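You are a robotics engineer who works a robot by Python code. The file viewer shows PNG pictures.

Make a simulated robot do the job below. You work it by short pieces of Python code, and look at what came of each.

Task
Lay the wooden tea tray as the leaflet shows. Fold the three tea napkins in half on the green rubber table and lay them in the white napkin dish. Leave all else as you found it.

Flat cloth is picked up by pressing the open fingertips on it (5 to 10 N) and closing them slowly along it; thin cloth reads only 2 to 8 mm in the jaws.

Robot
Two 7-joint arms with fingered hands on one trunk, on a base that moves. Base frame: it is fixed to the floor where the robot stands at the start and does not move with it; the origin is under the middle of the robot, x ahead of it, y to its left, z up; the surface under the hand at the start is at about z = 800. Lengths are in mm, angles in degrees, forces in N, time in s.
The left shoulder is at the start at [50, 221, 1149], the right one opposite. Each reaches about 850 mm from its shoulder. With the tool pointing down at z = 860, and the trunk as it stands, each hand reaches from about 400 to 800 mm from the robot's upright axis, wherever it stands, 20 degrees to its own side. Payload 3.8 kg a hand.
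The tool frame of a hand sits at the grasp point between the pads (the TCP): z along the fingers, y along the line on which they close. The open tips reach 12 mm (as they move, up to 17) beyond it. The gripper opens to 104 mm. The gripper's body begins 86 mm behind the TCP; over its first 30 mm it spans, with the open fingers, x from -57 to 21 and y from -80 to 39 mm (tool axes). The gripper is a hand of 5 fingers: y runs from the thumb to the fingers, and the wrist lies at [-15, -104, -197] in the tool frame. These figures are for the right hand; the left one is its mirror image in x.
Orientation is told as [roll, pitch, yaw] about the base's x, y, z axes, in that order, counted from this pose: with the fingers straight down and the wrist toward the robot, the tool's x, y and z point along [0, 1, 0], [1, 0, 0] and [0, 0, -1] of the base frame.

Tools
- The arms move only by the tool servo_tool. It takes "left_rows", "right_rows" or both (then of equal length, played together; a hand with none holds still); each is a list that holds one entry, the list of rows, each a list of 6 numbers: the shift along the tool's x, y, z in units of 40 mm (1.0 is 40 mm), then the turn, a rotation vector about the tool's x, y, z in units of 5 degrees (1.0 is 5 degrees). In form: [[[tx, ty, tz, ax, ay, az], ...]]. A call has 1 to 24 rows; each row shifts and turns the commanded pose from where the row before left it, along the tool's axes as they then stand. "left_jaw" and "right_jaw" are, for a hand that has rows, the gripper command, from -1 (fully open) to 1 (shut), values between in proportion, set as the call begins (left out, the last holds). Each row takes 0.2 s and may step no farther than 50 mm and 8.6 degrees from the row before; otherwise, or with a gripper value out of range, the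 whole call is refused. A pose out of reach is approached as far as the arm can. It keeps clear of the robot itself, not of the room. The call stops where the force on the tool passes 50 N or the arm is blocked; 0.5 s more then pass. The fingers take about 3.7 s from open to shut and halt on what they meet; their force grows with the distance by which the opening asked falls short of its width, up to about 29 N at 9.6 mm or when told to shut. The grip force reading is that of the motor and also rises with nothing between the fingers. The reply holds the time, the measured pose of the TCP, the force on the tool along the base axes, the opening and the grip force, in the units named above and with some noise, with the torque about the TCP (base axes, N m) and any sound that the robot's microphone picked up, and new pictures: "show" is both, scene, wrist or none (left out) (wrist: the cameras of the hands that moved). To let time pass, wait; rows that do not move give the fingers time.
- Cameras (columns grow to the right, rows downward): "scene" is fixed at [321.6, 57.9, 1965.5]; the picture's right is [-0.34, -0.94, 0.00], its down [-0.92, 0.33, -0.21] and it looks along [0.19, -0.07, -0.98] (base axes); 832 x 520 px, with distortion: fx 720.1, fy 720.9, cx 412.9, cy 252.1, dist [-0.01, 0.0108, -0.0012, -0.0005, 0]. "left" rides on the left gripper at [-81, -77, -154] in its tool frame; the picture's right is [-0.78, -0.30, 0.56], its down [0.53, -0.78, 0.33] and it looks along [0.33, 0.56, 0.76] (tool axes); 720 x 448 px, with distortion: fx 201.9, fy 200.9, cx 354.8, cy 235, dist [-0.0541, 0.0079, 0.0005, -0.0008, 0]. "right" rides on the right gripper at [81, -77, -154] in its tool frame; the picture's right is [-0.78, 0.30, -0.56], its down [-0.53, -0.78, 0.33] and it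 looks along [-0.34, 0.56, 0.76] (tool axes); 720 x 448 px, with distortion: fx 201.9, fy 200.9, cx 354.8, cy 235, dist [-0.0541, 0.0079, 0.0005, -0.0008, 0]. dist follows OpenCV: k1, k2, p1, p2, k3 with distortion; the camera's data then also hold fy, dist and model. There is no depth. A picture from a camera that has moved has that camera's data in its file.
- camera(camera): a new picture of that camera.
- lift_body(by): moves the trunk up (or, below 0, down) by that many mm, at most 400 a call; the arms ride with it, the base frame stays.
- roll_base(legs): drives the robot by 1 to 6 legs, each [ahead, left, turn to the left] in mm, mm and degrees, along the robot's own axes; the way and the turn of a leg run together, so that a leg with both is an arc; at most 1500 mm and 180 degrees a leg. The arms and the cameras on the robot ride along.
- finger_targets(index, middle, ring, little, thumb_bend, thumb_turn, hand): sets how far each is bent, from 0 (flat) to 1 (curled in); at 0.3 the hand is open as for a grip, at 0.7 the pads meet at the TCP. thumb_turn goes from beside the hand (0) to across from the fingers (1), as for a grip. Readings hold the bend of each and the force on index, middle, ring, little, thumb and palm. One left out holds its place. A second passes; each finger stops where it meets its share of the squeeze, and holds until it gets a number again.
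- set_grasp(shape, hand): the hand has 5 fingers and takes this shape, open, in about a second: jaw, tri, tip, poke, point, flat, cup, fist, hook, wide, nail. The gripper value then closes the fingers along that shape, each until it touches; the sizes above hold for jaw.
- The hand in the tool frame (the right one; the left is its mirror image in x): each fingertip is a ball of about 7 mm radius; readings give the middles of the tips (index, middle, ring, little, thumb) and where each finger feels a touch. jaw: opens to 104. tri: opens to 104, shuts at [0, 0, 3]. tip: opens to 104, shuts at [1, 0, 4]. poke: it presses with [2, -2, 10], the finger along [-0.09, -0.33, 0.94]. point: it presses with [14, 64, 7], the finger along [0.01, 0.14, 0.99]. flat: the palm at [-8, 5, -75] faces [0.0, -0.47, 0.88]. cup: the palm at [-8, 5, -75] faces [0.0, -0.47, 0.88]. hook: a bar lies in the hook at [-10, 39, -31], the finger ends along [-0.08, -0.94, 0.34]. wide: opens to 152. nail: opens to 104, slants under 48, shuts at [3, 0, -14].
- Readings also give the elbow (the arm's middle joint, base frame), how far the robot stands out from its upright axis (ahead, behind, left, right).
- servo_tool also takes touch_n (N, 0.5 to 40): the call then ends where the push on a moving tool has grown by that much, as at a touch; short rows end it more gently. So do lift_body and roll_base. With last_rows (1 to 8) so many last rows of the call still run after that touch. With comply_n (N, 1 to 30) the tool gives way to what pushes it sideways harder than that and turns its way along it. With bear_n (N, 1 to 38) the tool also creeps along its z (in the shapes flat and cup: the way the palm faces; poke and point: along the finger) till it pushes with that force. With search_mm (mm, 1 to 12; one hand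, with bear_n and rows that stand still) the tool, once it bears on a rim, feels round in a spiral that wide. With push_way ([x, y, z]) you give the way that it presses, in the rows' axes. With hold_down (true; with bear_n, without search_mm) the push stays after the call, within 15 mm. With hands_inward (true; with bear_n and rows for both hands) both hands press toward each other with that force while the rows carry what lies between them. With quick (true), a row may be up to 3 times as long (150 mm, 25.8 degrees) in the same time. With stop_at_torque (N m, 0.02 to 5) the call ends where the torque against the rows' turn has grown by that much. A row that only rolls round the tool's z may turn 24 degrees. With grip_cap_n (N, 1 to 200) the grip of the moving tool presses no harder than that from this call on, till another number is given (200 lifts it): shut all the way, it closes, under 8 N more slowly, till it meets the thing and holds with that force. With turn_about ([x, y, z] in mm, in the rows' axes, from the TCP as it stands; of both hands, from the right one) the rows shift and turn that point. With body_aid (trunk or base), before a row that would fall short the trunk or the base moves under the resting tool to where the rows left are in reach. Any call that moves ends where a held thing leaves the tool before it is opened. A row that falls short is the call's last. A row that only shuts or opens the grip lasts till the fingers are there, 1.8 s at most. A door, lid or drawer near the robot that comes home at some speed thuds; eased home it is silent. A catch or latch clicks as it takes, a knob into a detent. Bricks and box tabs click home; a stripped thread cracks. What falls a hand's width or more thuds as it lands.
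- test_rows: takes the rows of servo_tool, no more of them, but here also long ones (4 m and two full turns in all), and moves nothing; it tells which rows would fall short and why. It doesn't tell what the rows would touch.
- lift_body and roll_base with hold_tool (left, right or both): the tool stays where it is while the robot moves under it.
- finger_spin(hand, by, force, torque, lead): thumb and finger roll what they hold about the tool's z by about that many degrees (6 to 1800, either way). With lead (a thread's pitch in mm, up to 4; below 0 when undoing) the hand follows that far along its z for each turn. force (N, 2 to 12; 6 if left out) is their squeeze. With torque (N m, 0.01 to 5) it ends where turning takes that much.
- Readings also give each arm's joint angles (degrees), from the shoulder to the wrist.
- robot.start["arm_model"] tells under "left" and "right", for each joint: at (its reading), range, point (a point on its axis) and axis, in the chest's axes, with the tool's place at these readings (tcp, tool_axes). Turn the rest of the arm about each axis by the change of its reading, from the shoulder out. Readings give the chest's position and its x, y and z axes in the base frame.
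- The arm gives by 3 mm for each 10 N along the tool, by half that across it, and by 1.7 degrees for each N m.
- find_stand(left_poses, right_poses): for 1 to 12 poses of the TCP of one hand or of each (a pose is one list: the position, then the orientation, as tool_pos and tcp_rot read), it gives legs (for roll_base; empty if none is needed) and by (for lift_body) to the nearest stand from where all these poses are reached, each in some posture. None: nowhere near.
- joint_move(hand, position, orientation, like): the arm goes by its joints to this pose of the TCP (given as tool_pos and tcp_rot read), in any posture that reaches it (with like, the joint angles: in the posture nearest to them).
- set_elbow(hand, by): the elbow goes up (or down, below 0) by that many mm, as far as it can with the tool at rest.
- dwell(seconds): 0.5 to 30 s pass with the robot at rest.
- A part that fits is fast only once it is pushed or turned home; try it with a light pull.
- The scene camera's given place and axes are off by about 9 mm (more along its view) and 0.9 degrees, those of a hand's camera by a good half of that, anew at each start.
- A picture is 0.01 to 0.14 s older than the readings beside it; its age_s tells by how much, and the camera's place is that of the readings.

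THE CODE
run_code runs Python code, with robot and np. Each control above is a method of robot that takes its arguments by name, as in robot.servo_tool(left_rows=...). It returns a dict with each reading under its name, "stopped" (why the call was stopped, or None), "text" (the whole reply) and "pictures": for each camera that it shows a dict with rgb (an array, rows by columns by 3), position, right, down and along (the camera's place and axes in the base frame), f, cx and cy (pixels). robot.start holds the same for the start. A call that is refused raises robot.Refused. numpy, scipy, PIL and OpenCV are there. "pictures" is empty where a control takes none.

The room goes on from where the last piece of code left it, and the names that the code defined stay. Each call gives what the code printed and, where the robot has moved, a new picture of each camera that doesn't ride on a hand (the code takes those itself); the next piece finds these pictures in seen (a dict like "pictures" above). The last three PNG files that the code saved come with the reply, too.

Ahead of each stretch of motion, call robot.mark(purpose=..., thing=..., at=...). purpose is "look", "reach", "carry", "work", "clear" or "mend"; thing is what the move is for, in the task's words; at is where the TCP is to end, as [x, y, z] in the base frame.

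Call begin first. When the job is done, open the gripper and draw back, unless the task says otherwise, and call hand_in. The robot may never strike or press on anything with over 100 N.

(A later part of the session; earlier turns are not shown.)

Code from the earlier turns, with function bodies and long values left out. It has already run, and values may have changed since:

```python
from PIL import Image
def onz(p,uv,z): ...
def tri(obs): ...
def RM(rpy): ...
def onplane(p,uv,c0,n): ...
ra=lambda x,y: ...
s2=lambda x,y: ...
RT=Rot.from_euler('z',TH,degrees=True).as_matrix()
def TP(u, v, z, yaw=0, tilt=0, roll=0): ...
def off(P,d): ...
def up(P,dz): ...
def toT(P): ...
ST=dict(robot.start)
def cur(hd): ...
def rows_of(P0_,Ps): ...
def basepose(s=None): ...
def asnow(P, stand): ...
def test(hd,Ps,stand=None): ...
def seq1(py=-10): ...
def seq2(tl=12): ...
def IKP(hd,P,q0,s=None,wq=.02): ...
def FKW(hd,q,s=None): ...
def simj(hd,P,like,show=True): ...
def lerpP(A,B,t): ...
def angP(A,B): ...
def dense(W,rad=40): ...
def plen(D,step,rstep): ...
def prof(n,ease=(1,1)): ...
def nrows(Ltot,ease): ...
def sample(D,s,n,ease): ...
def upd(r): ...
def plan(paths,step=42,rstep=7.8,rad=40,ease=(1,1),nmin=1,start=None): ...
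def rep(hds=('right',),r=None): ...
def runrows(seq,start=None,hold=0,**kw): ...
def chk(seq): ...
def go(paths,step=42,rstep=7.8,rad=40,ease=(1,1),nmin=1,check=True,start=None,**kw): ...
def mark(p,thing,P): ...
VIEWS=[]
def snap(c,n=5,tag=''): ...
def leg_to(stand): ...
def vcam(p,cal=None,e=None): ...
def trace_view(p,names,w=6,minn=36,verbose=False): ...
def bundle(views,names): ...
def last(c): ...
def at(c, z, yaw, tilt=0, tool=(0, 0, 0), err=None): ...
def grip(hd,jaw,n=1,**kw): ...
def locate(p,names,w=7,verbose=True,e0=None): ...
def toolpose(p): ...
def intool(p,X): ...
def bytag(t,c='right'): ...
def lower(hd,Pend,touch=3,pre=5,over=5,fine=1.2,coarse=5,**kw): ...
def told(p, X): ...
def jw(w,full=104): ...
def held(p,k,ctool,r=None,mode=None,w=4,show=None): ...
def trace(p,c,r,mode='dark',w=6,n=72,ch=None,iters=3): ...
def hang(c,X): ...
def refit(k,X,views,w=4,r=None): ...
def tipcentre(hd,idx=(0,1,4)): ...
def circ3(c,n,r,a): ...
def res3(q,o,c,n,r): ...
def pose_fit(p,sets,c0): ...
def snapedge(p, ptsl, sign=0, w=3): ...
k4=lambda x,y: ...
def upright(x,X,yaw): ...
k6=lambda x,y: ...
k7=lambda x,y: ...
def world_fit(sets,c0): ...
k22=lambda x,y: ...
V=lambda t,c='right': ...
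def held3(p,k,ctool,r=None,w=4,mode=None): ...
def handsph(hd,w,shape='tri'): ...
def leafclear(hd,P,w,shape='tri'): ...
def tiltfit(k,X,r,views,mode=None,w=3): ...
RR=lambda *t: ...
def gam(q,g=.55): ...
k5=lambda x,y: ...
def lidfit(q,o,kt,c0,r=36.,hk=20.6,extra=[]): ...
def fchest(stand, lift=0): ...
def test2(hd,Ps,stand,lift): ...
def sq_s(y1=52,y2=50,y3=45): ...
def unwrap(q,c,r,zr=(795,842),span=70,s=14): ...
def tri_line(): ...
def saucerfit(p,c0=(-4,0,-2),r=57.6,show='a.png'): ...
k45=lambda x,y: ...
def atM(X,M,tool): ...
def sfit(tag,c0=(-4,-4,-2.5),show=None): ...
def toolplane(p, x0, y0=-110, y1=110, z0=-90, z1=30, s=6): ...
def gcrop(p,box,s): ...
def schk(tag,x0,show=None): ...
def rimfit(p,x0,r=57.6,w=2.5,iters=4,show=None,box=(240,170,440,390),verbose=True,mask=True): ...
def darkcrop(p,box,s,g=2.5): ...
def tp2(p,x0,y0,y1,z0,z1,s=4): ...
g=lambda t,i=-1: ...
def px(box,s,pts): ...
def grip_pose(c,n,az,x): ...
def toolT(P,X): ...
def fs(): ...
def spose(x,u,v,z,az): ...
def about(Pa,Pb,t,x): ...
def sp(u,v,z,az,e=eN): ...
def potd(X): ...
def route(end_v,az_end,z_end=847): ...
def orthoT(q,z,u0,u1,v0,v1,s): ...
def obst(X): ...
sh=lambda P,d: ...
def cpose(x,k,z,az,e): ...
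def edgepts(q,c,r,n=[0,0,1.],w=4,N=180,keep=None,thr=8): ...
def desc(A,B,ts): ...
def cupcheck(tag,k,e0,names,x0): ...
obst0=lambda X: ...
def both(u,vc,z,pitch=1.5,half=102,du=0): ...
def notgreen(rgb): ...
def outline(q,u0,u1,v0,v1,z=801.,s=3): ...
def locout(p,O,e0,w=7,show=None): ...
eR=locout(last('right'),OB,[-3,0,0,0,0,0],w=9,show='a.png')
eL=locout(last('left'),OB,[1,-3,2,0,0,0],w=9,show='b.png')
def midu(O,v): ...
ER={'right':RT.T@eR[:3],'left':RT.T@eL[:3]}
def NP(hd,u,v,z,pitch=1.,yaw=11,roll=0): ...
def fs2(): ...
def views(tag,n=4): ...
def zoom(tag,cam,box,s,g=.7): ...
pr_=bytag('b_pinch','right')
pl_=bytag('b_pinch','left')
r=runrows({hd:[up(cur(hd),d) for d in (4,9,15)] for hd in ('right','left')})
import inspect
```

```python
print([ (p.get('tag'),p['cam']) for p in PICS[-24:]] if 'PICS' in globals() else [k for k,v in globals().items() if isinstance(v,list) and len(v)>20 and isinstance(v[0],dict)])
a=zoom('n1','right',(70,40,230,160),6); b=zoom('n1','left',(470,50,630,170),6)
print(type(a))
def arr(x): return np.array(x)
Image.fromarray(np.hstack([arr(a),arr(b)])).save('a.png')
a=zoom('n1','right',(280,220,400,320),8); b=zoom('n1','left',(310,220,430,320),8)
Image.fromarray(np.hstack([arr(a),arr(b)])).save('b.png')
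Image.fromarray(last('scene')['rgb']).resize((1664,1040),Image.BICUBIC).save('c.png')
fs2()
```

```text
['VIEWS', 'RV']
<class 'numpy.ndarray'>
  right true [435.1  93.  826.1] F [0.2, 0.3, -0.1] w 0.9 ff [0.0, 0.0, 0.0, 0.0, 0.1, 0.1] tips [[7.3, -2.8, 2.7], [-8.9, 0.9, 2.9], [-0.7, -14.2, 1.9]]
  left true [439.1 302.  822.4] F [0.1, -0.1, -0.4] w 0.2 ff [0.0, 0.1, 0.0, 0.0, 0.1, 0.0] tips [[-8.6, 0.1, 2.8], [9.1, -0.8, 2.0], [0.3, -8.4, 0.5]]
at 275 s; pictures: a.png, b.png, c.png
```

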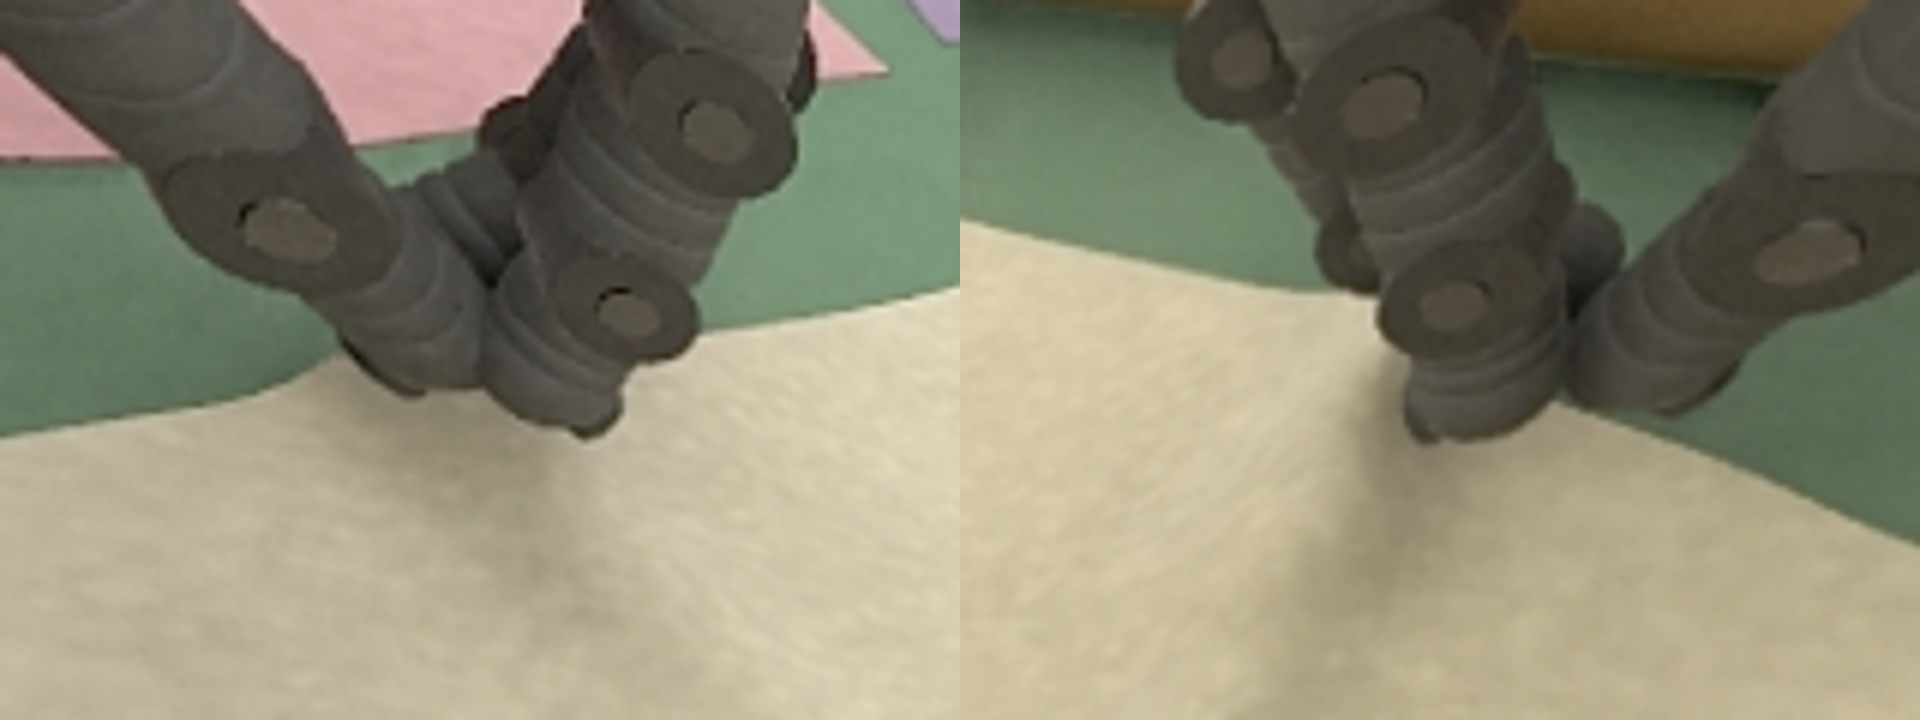

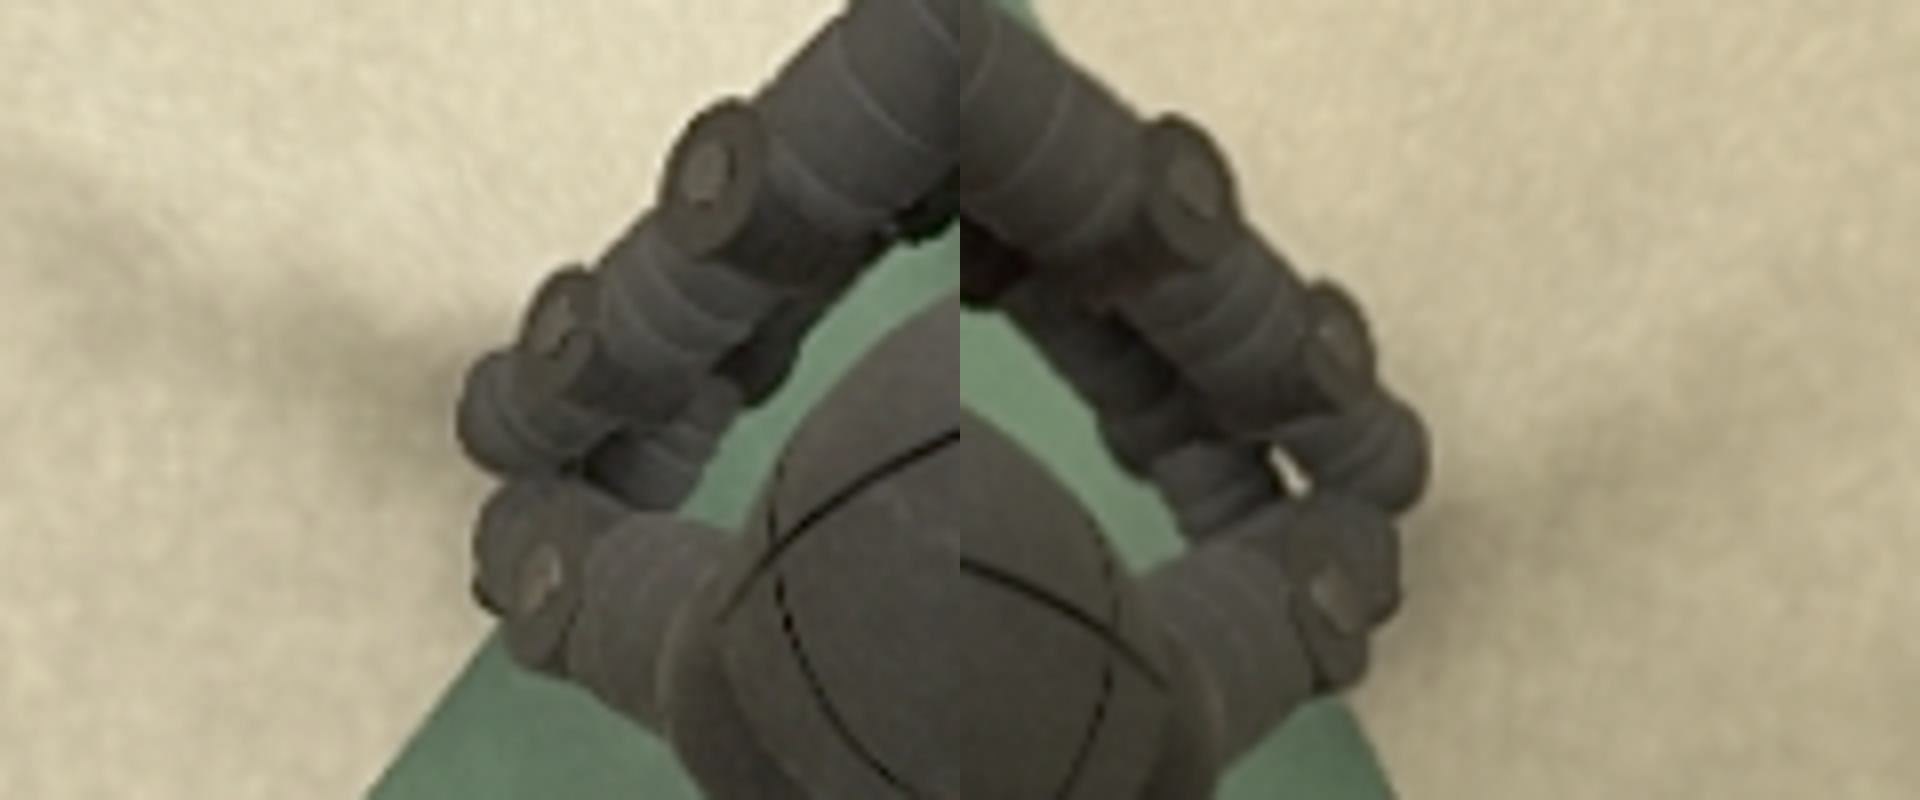

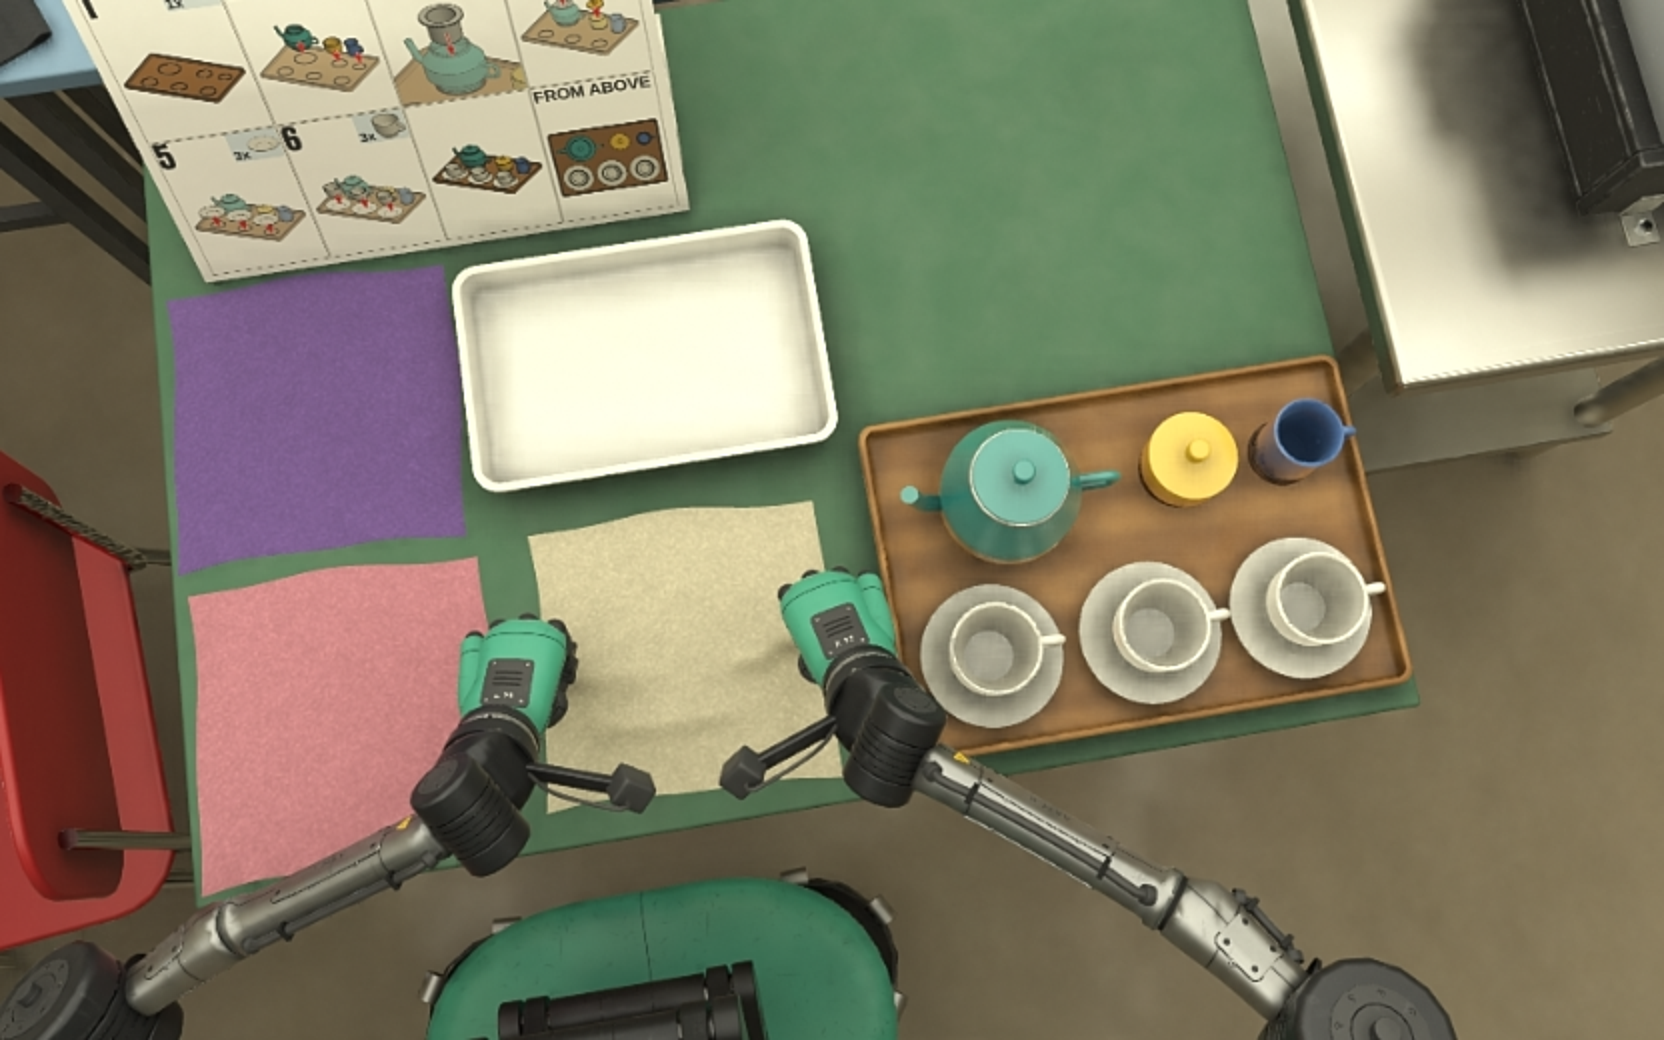

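```python
PR=up(cur('right'),32); PL=up(cur('left'),36)
mark('work','beige tea napkin',PR)
go({'right':[PR],'left':[PL]},step=12)
views('n2'); fs2()
```

```text
right T [437.6  90.4 860.6  11.1   1.    0. ] F [0.3 0.5 0. ] w 1.1 gf 12.3 ff [0.0, 0.0, 0.0, 0.1, 0.1, 0.1] q [35, 82, -45, 135, 45, -55, 50]
left T [436.5 302.4 859.9 -10.7   1.    0. ] F [ 0.3 -0.6  0. ] w 0.0 gf 2.8 ff [0.0, 0.0, 0.0, 0.0, 0.1, 0.1] q [46, 21, -61, 121, 13, -96, 57]
t 276.2 stopped: None {"left joints allow a turn about the tool's z of": [230.0, -30.0], "right joints allow a turn about the tool's z of": [120.0, -210.0]}
  right true [434.9  92.7 858.1] F [0.3, 0.5, 0.0] w 1.1 ff [0.0, 0.0, 0.0, 0.1, 0.1, 0.1] tips [[8.4, 0.5, 3.7], [-8.9, 0.9, 2.9], [0.0, -11.6, 2.0]]
  left true [439.1 302.1 858.8] F [0.3, -0.6, 0.0] w 0.0 ff [0.0, 0.0, 0.0, 0.0, 0.1, 0.1] tips [[-8.6, 0.1, 2.8], [8.2, -0.8, 2.1], [0.3, -8.4, 0.5]]
at 276 s; pictures: scene, a.png, b.png
```

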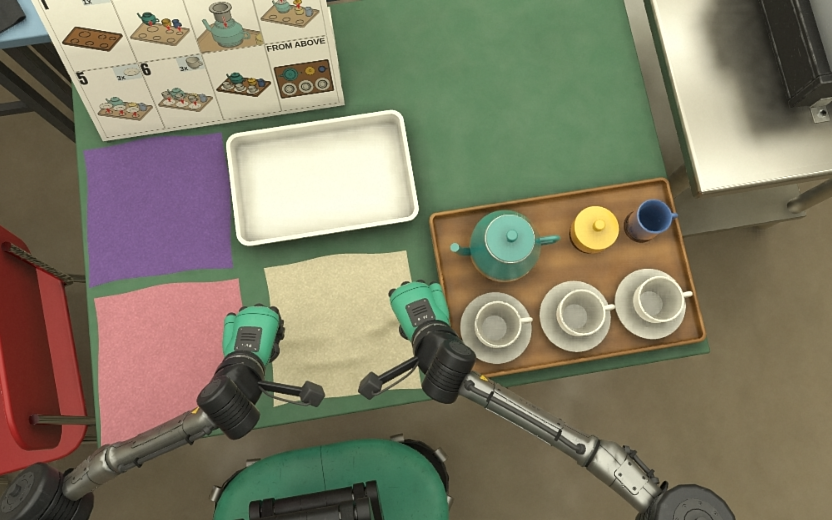

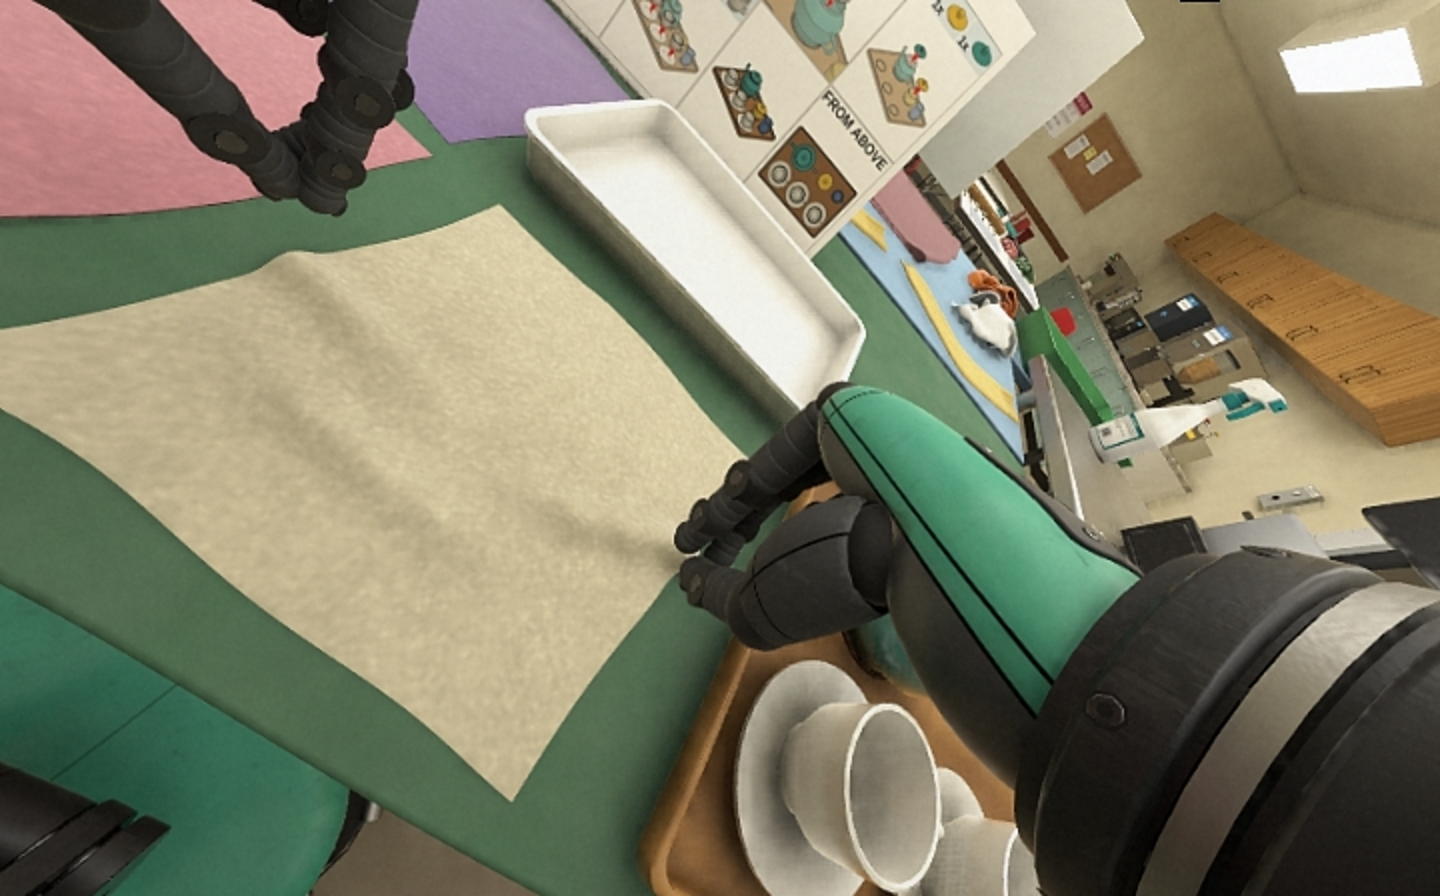

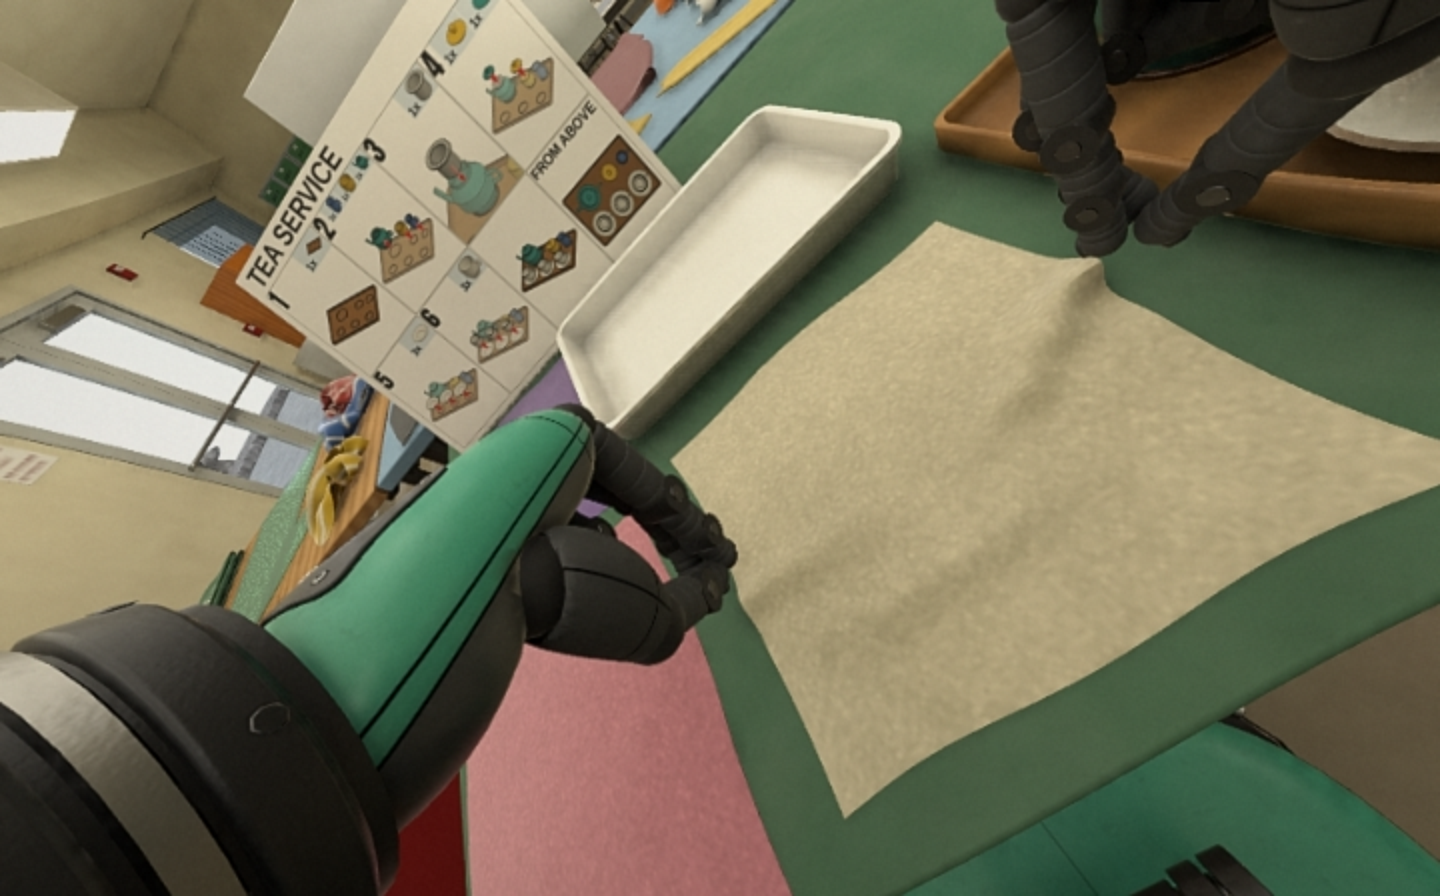

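```python
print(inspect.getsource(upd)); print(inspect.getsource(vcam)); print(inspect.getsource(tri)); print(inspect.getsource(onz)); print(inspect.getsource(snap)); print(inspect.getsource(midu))
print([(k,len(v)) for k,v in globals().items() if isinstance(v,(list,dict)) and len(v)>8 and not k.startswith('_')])
print(eR,eL,ER)
print(list(ST.keys()))
qr=vcam(bytag('n2','right'),None,eR); ql=vcam(bytag('n2','left'),None,eL); qs=vcam(bytag('n2','scene'))
Image.fromarray(np.hstack([orthoT(qr,801,300,580,50,350,3),orthoT(ql,801,300,580,50,350,3)])).save('a.png')
a=zoom('n2','right',(100,95,200,170),9); b=zoom('n2','left',(495,95,595,170),9)
Image.fromarray(np.hstack([a,b])).save('b.png')
```

```text
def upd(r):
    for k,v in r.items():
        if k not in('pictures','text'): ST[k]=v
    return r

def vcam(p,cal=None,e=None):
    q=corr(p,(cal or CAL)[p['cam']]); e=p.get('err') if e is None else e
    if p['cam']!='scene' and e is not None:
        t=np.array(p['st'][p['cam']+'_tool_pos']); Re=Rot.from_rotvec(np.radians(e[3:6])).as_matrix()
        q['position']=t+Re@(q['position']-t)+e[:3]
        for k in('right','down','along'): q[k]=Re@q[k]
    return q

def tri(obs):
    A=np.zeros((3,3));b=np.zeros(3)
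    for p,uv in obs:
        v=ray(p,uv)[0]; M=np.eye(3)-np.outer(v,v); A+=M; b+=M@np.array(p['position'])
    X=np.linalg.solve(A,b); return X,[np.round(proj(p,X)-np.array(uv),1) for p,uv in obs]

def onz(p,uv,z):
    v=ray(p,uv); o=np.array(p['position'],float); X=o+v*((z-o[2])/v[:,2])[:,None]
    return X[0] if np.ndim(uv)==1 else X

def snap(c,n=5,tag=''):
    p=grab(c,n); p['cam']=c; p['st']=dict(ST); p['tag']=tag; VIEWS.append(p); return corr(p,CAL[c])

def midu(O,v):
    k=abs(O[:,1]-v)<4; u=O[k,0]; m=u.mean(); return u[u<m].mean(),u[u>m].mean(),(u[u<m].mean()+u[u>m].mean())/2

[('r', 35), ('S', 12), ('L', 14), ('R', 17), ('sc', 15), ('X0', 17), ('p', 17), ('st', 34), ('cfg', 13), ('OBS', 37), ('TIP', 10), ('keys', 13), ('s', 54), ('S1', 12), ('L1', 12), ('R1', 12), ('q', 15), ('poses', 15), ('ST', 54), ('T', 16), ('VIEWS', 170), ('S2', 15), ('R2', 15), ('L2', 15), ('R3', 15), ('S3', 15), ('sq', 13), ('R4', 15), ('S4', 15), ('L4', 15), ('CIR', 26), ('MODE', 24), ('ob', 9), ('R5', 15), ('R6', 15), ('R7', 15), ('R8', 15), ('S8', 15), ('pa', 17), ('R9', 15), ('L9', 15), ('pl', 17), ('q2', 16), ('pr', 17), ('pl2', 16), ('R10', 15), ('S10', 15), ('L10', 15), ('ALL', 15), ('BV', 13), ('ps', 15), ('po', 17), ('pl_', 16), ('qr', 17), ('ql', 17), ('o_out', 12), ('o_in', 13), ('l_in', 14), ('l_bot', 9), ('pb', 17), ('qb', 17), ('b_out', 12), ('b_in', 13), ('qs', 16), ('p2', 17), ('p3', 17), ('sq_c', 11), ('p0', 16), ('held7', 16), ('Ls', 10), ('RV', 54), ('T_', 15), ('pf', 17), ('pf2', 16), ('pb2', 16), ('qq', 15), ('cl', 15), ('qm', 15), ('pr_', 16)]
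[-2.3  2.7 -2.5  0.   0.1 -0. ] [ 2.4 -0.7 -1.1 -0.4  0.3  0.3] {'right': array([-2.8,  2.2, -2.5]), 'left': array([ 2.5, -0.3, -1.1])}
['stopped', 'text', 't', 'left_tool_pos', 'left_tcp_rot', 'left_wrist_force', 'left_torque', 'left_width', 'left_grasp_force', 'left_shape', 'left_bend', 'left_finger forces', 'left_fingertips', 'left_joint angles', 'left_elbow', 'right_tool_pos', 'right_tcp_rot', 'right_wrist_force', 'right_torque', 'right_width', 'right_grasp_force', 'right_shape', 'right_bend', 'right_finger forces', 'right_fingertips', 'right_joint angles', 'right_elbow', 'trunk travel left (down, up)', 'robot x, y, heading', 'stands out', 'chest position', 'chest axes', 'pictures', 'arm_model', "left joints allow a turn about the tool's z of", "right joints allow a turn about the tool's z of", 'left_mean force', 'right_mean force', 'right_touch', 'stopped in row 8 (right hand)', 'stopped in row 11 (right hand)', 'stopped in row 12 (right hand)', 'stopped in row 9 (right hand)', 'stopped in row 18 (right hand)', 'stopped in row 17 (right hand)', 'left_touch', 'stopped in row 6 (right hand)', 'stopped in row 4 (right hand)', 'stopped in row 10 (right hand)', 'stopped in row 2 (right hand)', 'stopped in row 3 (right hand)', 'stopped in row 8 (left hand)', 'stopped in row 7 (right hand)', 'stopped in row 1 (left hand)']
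at 276 s; pictures: a.png, b.png
```

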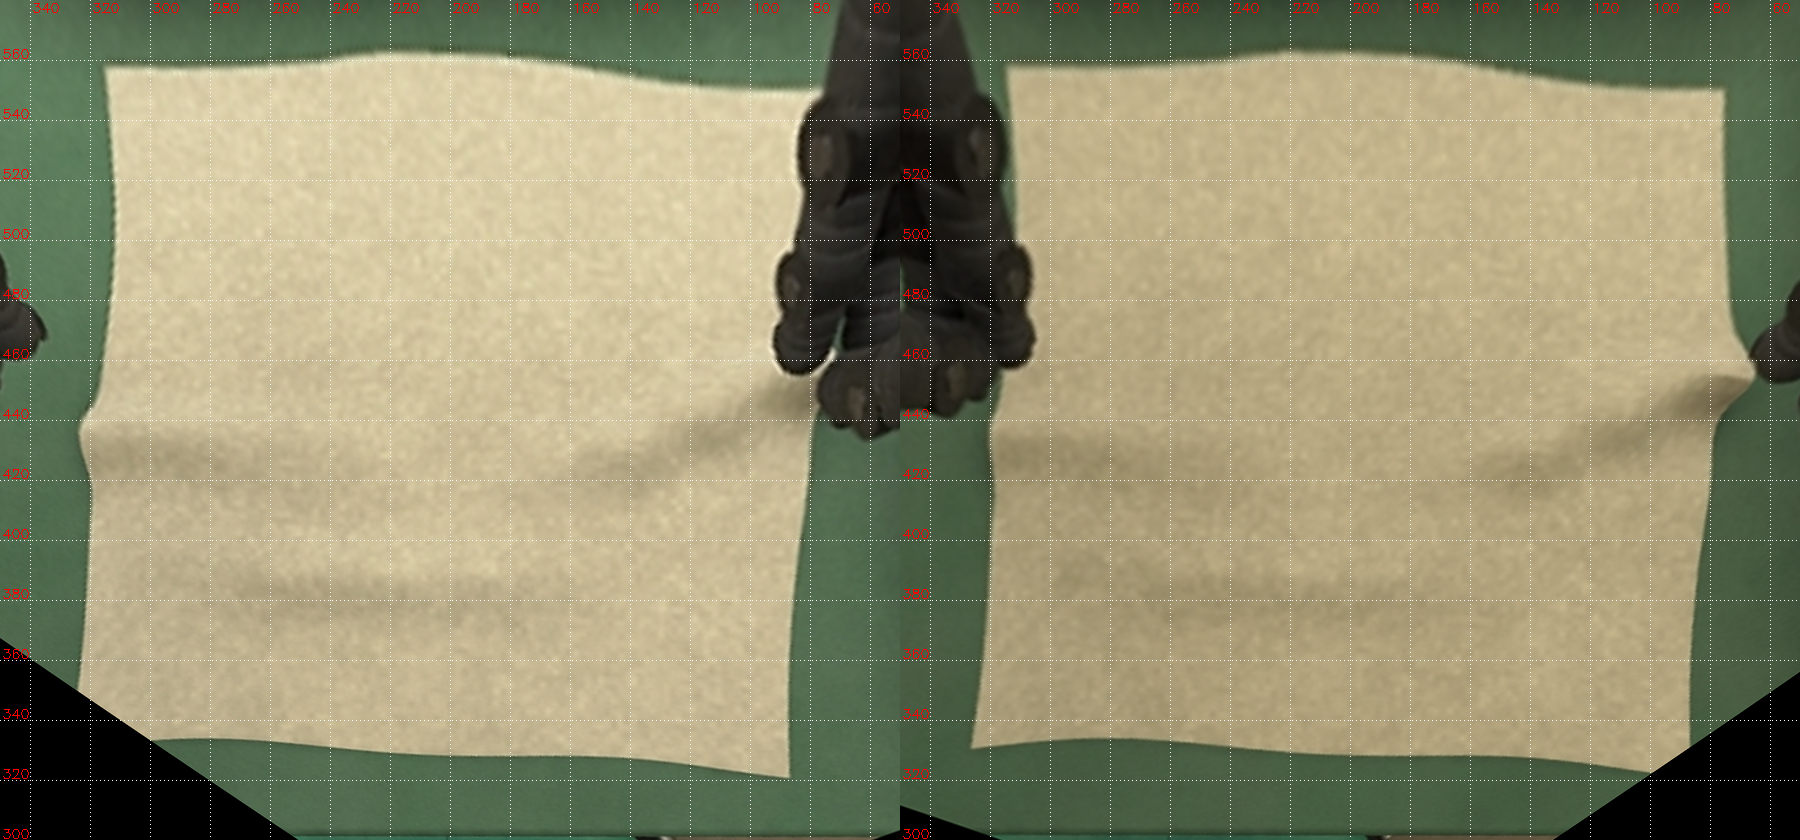

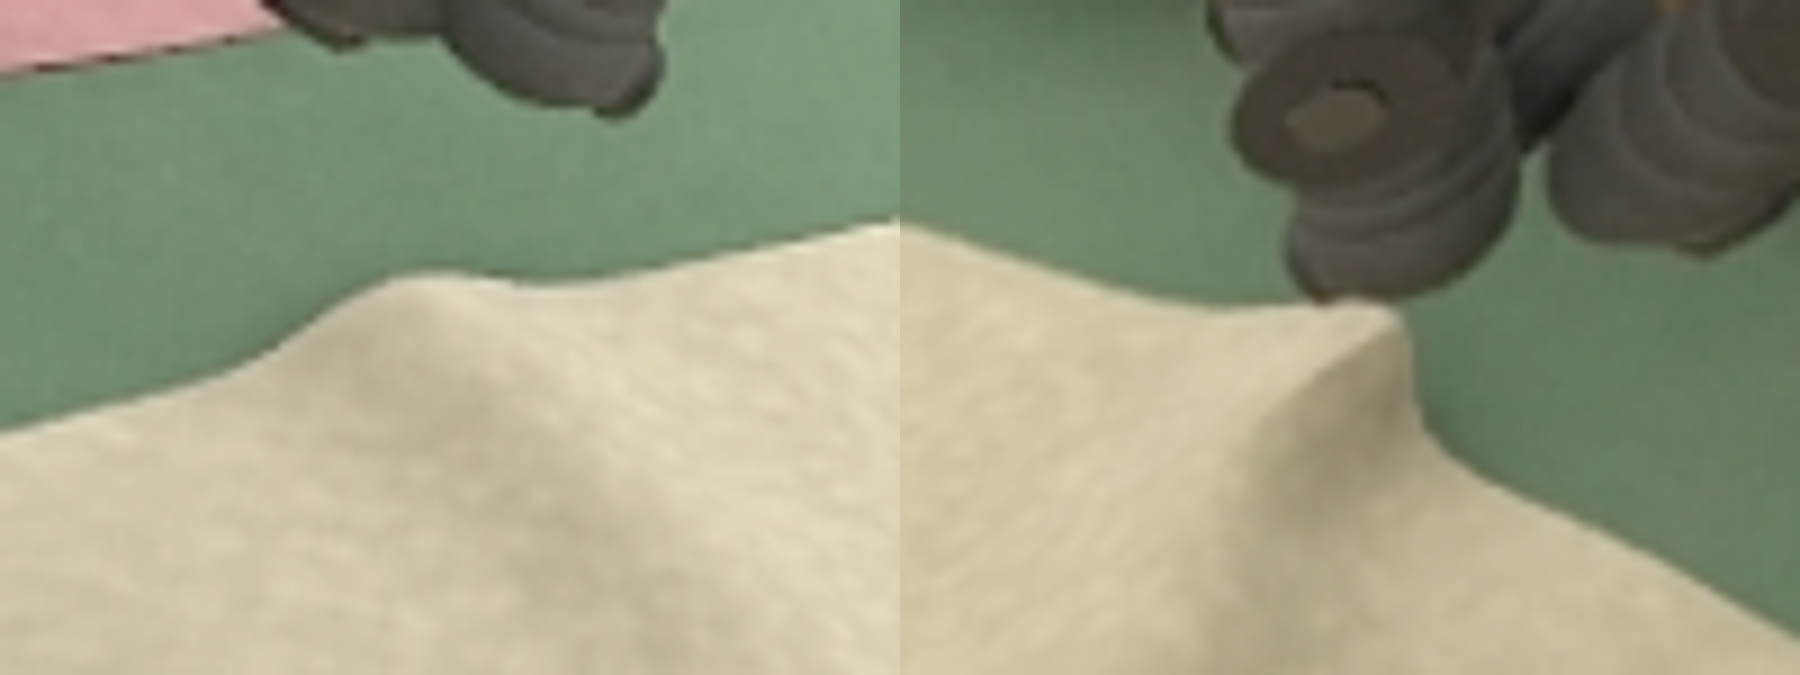

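```python
seenk=set()
for p in VIEWS:
    s=p['st']
    for hd in ('right','left'):
        k=(hd,s[hd+'_shape'],round(s[hd+'_width']/3),round(s[hd+'_grasp_force']/6))
        if k in seenk: continue
        seenk.add(k); print(p['tag'],hd,s[hd+'_shape'],s[hd+'_width'],s[hd+'_grasp_force'],s[hd+'_fingertips'],s[hd+'_bend'])
for t in [p['tag'] for p in VIEWS[-24::3]]:
    s=bytag(t,'right')['st']; print(t,[ (np.round(RT.T@np.array(s[hd+'_tool_pos'])+ER[hd],1).tolist(),s[hd+'_wrist_force'],s[hd+'_torque'],s[hd+'_width']) for hd in ('right','left')])
```

```text
8.4, 2.4], [-9.8, 59.4, 2.6], [-26.0, -7.4, -48.1], [-37.4, -8.0, -55.1], [0.8, -60.1, 1.0]] [0.3, 0.3, 0.92, 0.92, 0.34, 0.97]
atsugar right tri 88.1 0.1 [[9.2, 51.6, 4.3], [-8.5, 51.1, 3.2], [-24.7, -6.8, -56.3], [-37.1, -8.5, -61.8], [1.0, -51.5, 3.2]] [0.36, 0.36, 0.95, 0.96, 0.37, 0.98]
sugarheld right tri 63.8 9.9 [[8.8, 39.1, 4.5], [-9.4, 39.7, 3.7], [-25.2, -7.1, -62.1], [-35.7, -7.4, -66.8], [-0.1, -39.1, 3.2]] [0.45, 0.45, 0.99, 1.0, 0.46, 1.0]
overmilk right tri 79.7 0.0 [[9.2, 46.3, 3.6], [-8.7, 46.1, 3.6], [-25.1, -7.7, -54.7], [-36.4, -8.2, -62.5], [-0.3, -45.7, 2.6]] [0.4, 0.4, 0.95, 0.96, 0.39, 0.99]
milkheld right tri 42.2 10.3 [[9.0, 27.3, 4.2], [-9.3, 27.8, 4.2], [-24.6, -7.1, -61.3], [-37.0, -7.5, -66.4], [0.1, -30.9, 2.9]] [0.55, 0.54, 0.99, 1.0, 0.54, 1.0]
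strheld right tri 61.3 9.2 [[9.4, 36.6, 3.8], [-9.4, 38.0, 4.2], [-25.7, -7.4, -60.8], [-35.8, -6.6, -67.2], [0.1, -38.1, 3.0]] [0.47, 0.47, 0.99, 1.0, 0.46, 1.0]
strover right tri 60.6 8.7 [[9.4, 36.6, 3.8], [-9.2, 38.3, 2.4], [-25.2, -3.6, -65.6], [-37.5, -5.4, -70.1], [1.7, -39.6, 3.3]] [0.47, 0.47, 1.0, 1.0, 0.47, 0.99]
strdown right tri 53.0 8.7 [[8.5, 33.0, 4.1], [-8.5, 34.0, 2.6], [-25.2, -3.6, -65.6], [-37.5, -5.4, -70.1], [1.0, -34.2, 3.0]] [0.5, 0.5, 1.0, 1.0, 0.5, 1.0]
str2 right tri 53.0 9.4 [[8.5, 33.0, 4.1], [-8.5, 34.0, 2.6], [-25.2, -3.6, -65.6], [-37.5, -5.4, -70.1], [1.0, -34.2, 3.0]] [0.5, 0.5, 1.0, 1.0, 0.5, 1.0]
str4 right tri 94.3 0.0 [[8.0, 54.5, 4.0], [-8.7, 54.1, 4.5], [-24.6, -7.1, -56.1], [-36.0, -7.8, -61.8], [0.2, -54.8, 3.5]] [0.34, 0.34, 0.95, 0.96, 0.33, 0.98]
overglid right tri 41.6 0.1 [[8.1, 28.3, 3.9], [-9.4, 28.0, 4.4], [-24.4, -6.2, -54.6], [-35.6, -7.6, -60.8], [0.2, -29.5, 1.8]] [0.54, 0.54, 0.95, 0.96, 0.54, 1.0]
glidheld right tri 9.4 6.1 [[9.0, 7.7, 3.9], [-8.9, 11.9, 3.9], [-25.4, -6.6, -60.6], [-35.8, -8.5, -66.8], [0.3, -14.5, 3.6]] [0.69, 0.66, 0.99, 1.0, 0.65, 1.0]
overylid right tri 35.0 0.0 [[9.3, 23.7, 3.4], [-7.7, 25.8, 4.5], [-25.4, -7.2, -56.3], [-37.1, -7.6, -62.0], [0.1, -25.6, 3.5]] [0.56, 0.56, 0.95, 0.96, 0.57, 1.0]
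overylid left tri 85.9 0.2 [[-8.2, 49.3, 4.2], [8.8, 50.2, 4.2], [24.6, -6.9, -54.3], [35.3, -7.8, -62.2], [-0.1, -51.6, 3.1]] [0.37, 0.37, 0.95, 0.96, 0.38, 0.98]
ylidheld left tri 64.0 9.0 [[-8.9, 40.0, 4.2], [8.4, 41.8, 4.2], [24.3, -5.3, -64.2], [37.5, -5.9, -69.1], [0.7, -37.9, 3.3]] [0.44, 0.43, 1.0, 1.0, 0.47, 0.99]
ylidover right tri 10.3 9.0 [[9.1, 10.6, 3.9], [-7.6, 12.1, 4.2], [-24.6, -4.7, -64.9], [-37.0, -5.6, -71.4], [-0.1, -13.1, 2.6]] [0.67, 0.66, 1.0, 1.0, 0.66, 1.0]
yliddown right tri 11.1 9.4 [[7.9, 10.8, 3.1], [-8.7, 11.3, 3.0], [-24.6, -4.7, -64.9], [-37.0, -5.6, -71.4], [-0.1, -13.1, 2.6]] [0.67, 0.66, 1.0, 1.0, 0.66, 1.0]
ylidrel right tri 39.4 0.0 [[8.7, 26.8, 4.1], [-7.3, 27.1, 4.3], [-25.0, -5.6, -56.5], [-36.6, -8.0, -63.7], [0.4, -27.5, 3.7]] [0.55, 0.55, 0.96, 0.97, 0.55, 1.0]
sugar2 right tri 65.1 8.0 [[9.4, 36.5, 3.7], [-8.9, 38.1, 3.7], [-25.1, -7.4, -60.6], [-35.9, -7.8, -66.6], [1.0, -40.8, 3.2]] [0.46, 0.46, 0.99, 1.0, 0.44, 0.99]
sugar2 left tri 63.8 8.7 [[-8.9, 40.0, 4.2], [8.4, 41.8, 4.2], [24.9, -3.9, -66.3], [37.1, -6.1, -71.2], [-0.2, -38.3, 2.4]] [0.44, 0.43, 1.0, 1.0, 0.47, 1.0]
oversaucer right wide 150.8 0.1 [[5.3, 80.9, -12.7], [-11.0, 80.6, -11.3], [-29.1, 74.0, -11.1], [-46.2, 66.9, -27.8], [-1.4, -83.0, -14.2]] [0.15, 0.17, 0.21, 0.16, 0.0, 1.0]
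atsaucer1 right wide 132.4 0.1 [[6.3, 69.9, -5.3], [-11.1, 72.6, -4.7], [-27.0, 74.9, -10.4], [-43.3, 69.6, -30.0], [-1.0, -70.2, -5.1]] [0.24, 0.23, 0.2, 0.11, 0.01, 1.0]
s1held right wide 109.3 6.6 [[5.4, 60.7, 2.8], [-10.6, 61.2, 3.4], [-27.1, 57.6, -0.9], [-43.1, 55.2, -18.6], [1.3, -63.8, 0.4]] [0.3, 0.29, 0.31, 0.33, 0.38, 0.97]
s1up right wide 90.3 0.1 [[6.2, 46.2, 5.3], [-10.8, 49.5, 3.4], [-26.6, 56.6, 1.3], [-42.8, 48.3, -15.6], [0.4, -46.0, 5.3]] [0.38, 0.38, 0.32, 0.4, 0.34, 0.98]
s1up right wide 110.5 4.0 [[5.7, 59.0, 1.8], [-10.9, 59.6, 3.8], [-26.3, 56.9, 0.5], [-42.7, 54.3, -17.4], [0.2, -63.7, -0.7]] [0.3, 0.3, 0.32, 0.34, 0.19, 0.97]
s1up3 right wide 104.3 6.0 [[6.0, 57.6, 3.3], [-11.3, 59.9, 3.6], [-26.1, 58.1, 0.2], [-42.5, 52.2, -16.8], [-0.9, -63.9, 0.2]] [0.3, 0.29, 0.32, 0.35, 0.34, 0.97]
held4 right wide 99.1 6.0 [[6.3, 62.8, 1.7], [-11.9, 61.1, 3.3], [-27.6, 57.6, -1.0], [-42.2, 52.5, -15.8], [0.0, -62.2, -0.2]] [0.28, 0.29, 0.31, 0.36, 0.35, 0.97]
s1over right wide 84.1 0.2 [[5.9, 47.1, 3.8], [-11.1, 50.4, 3.5], [-26.7, 53.1, 0.1], [-41.4, 45.9, -13.1], [0.2, -48.4, 2.6]] [0.39, 0.37, 0.35, 0.42, 0.38, 0.98]
claw right fingers 125.5 0.1 [[5.9, 78.6, -10.6], [-10.9, 78.9, -10.4], [-35.2, 67.0, -7.3], [-50.6, 62.1, -22.5], [-9.4, -60.3, 0.1]] [0.17, 0.18, 0.25, 0.22, 0.12, 1.0]
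claw2 right fingers 122.1 0.1 [[5.9, 78.6, -10.6], [-10.9, 78.9, -10.4], [-31.2, 31.7, -1.4], [-50.0, 30.2, -8.6], [5.4, -57.3, 1.8]] [0.17, 0.18, 0.52, 0.51, 0.34, 0.96]
claw5 right fingers 110.8 3.8 [[6.0, 80.8, -12.7], [-11.0, 80.3, -10.4], [-24.2, -19.8, -50.4], [-31.9, -14.3, -23.9], [-5.4, -43.9, 3.8]] [0.16, 0.18, 0.93, 0.8, 0.44, 1.0]
s3at right fingers 127.8 0.0 [[5.6, 83.5, -15.1], [-10.8, 82.4, -9.7], [-24.8, -9.1, -63.4], [-31.2, -20.8, -38.9], [-1.0, -56.3, 1.8]] [0.13, 0.17, 1.0, 0.87, 0.33, 0.98]
s3rel right tri 100.1 0.0 [[8.7, 57.8, 3.1], [-7.3, 60.9, 3.0], [-25.4, -7.8, -56.7], [-35.5, -11.0, -61.1], [-0.2, -58.7, 1.3]] [0.3, 0.29, 0.96, 0.96, 0.2, 0.97]
cBhov left tri 89.5 0.0 [[-8.4, 52.0, 4.3], [9.7, 51.7, 4.0], [24.1, -7.0, -55.0], [36.4, -7.5, -62.1], [1.3, -53.1, 2.8]] [0.36, 0.35, 0.95, 0.96, 0.36, 0.98]
cBdown right tri 63.8 8.7 [[9.2, 38.8, 4.1], [-8.9, 40.4, 3.3], [-25.0, -4.3, -65.8], [-37.1, -6.0, -70.8], [0.1, -39.2, 3.1]] [0.45, 0.45, 1.0, 1.0, 0.46, 1.0]
cAover right tri 88.5 0.2 [[8.5, 50.8, 3.9], [-7.7, 51.3, 4.2], [-24.9, -7.4, -56.1], [-35.8, -8.9, -61.9], [-0.3, -51.2, 2.9]] [0.36, 0.36, 0.95, 0.96, 0.36, 0.98]
b_hov left tri 38.6 0.1 [[-9.0, 26.2, 3.5], [9.1, 27.0, 4.2], [24.7, -6.7, -55.8], [36.4, -7.5, -62.1], [-0.3, -27.9, 3.4]] [0.54, 0.55, 0.95, 0.96, 0.56, 1.0]
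b_pinch right tri 1.8 13.9 [[4.7, -1.9, 1.8], [-11.5, -5.9, 1.9], [-23.9, -7.3, -60.1], [-36.0, -6.9, -66.2], [0.1, -11.0, 0.5]] [0.72, 0.74, 0.98, 0.99, 0.64, 1.0]
b_pinch left tri 0.0 13.7 [[-8.2, -3.3, 2.7], [9.3, -3.7, 1.4], [24.9, -6.8, -57.7], [35.4, -7.7, -63.6], [0.6, -10.6, 1.8]] [0.72, 0.73, 0.97, 0.98, 0.65, 1.0]
b_try right tri 0.9 12.5 [[7.3, -2.8, 2.7], [-8.9, 0.9, 2.9], [-25.8, -5.3, -63.6], [-36.5, -6.0, -70.5], [-0.7, -14.2, 1.9]] [0.71, 0.72, 1.0, 1.0, 0.64, 1.0]
b_try left tri 0.2 3.4 [[-8.6, 0.1, 2.8], [9.1, -0.8, 2.0], [24.5, -3.5, -65.9], [37.2, -5.5, -70.7], [0.3, -8.4, 0.5]] [0.72, 0.72, 1.0, 1.0, 0.67, 1.0]
n2 left tri 0.0 2.8 [[-8.6, 0.1, 2.8], [8.2, -0.8, 2.1], [26.0, -4.9, -64.7], [37.2, -5.7, -68.9], [0.3, -8.4, 0.5]] [0.71, 0.72, 1.0, 1.0, 0.67, 1.0]
cAdown [([394.9, -175.5, 856.5], [0.5, 0.1, -0.5], [-0.03, 0.06, 0.03], 62.8), ([442.4, 134.7, 954.6], [0.2, 0.2, 0.2], [-0.01, 0.04, -0.02], 89.5)]
chair [([471.6, -188.0, 965.3], [0.3, 0.9, 0.0], [-0.1, 0.03, -0.03], 88.2), ([442.4, 134.7, 954.7], [-0.2, 0.1, 0.3], [0.0, -0.02, 0.0], 89.5)]
b_hov [([429.9, 96.1, 839.0], [0.4, 0.4, 0.0], [-0.06, 0.05, -0.02], 40.8), ([439.5, 297.7, 841.2], [0.0, 0.3, 0.1], [-0.03, -0.01, -0.02], 38.6)]
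b_press [([433.6, 92.6, 811.4], [0.1, -0.1, 6.7], [-0.05, 0.26, -0.01], 40.8), ([439.6, 302.1, 809.1], [-0.1, 0.2, 5.1], [0.06, 0.12, 0.0], 39.0)]
b_pinch [([435.2, 93.4, 811.1], [0.4, 0.3, 0.2], [-0.05, 0.05, -0.01], 1.8), ([438.6, 302.0, 807.6], [-0.4, 0.3, 1.1], [0.02, 0.07, -0.02], 0.0)]
b_try [([435.1, 93.0, 826.1], [0.2, 0.3, -0.1], [-0.05, 0.0, -0.02], 0.9), ([439.1, 302.0, 822.4], [0.1, -0.1, -0.4], [0.0, -0.02, 0.01], 0.2)]
n1 [([435.1, 93.0, 826.1], [0.2, 0.3, -0.1], [-0.05, 0.0, -0.02], 0.9), ([439.1, 302.0, 822.4], [0.1, -0.1, -0.4], [0.0, -0.02, 0.01], 0.2)]
n2 [([434.9, 92.7, 858.1], [0.3, 0.5, 0.0], [-0.09, 0.02, -0.03], 1.1), ([439.1, 302.1, 858.8], [0.3, -0.6, 0.0], [0.08, 0.04, 0.02], 0.0)]
at 276 s; pictures: none, as the robot has not moved
```

```python
def ftq(n=10):
    out={hd:[] for hd in ('right','left')}
    for i in range(n):
        r=robot.camera(camera='left')
        for hd in out: out[hd].append(np.r_[r[hd+'_wrist_force'],r[hd+'_torque']])
    return {hd:np.mean(v,0) for hd,v in out.items()}
def share(F0,F1):
    for hd in F0:
        d=F1[hd]-F0[hd]; M=cur(hd)[1]; f=M.T@d[:3]; t=M.T@d[3:]*1000
        # contact about 10 mm beyond TCP
        y=(t[0]+10*f[1])/f[2]; x=(10*f[0]-t[1])/f[2]
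        print(hd,'F tool',np.round(f,1),'contact x,y',round(x,1),round(y,1),'T',toT(cur(hd)),'tips',[ST[hd+'_fingertips'][i] for i in (0,1,4)])
r=robot.camera(camera='left'); print([k for k in r])
PR=NP('right',435.5,98,818,-2.5); PL=NP('left',445,299,818,-2.5)
print(chk(plan({'right':[PR],'left':[PL]},step=6)))
```

```text
['stopped', 'text', 'taken', 'pictures']
every row is in reach
at 276 s; pictures: scene
```

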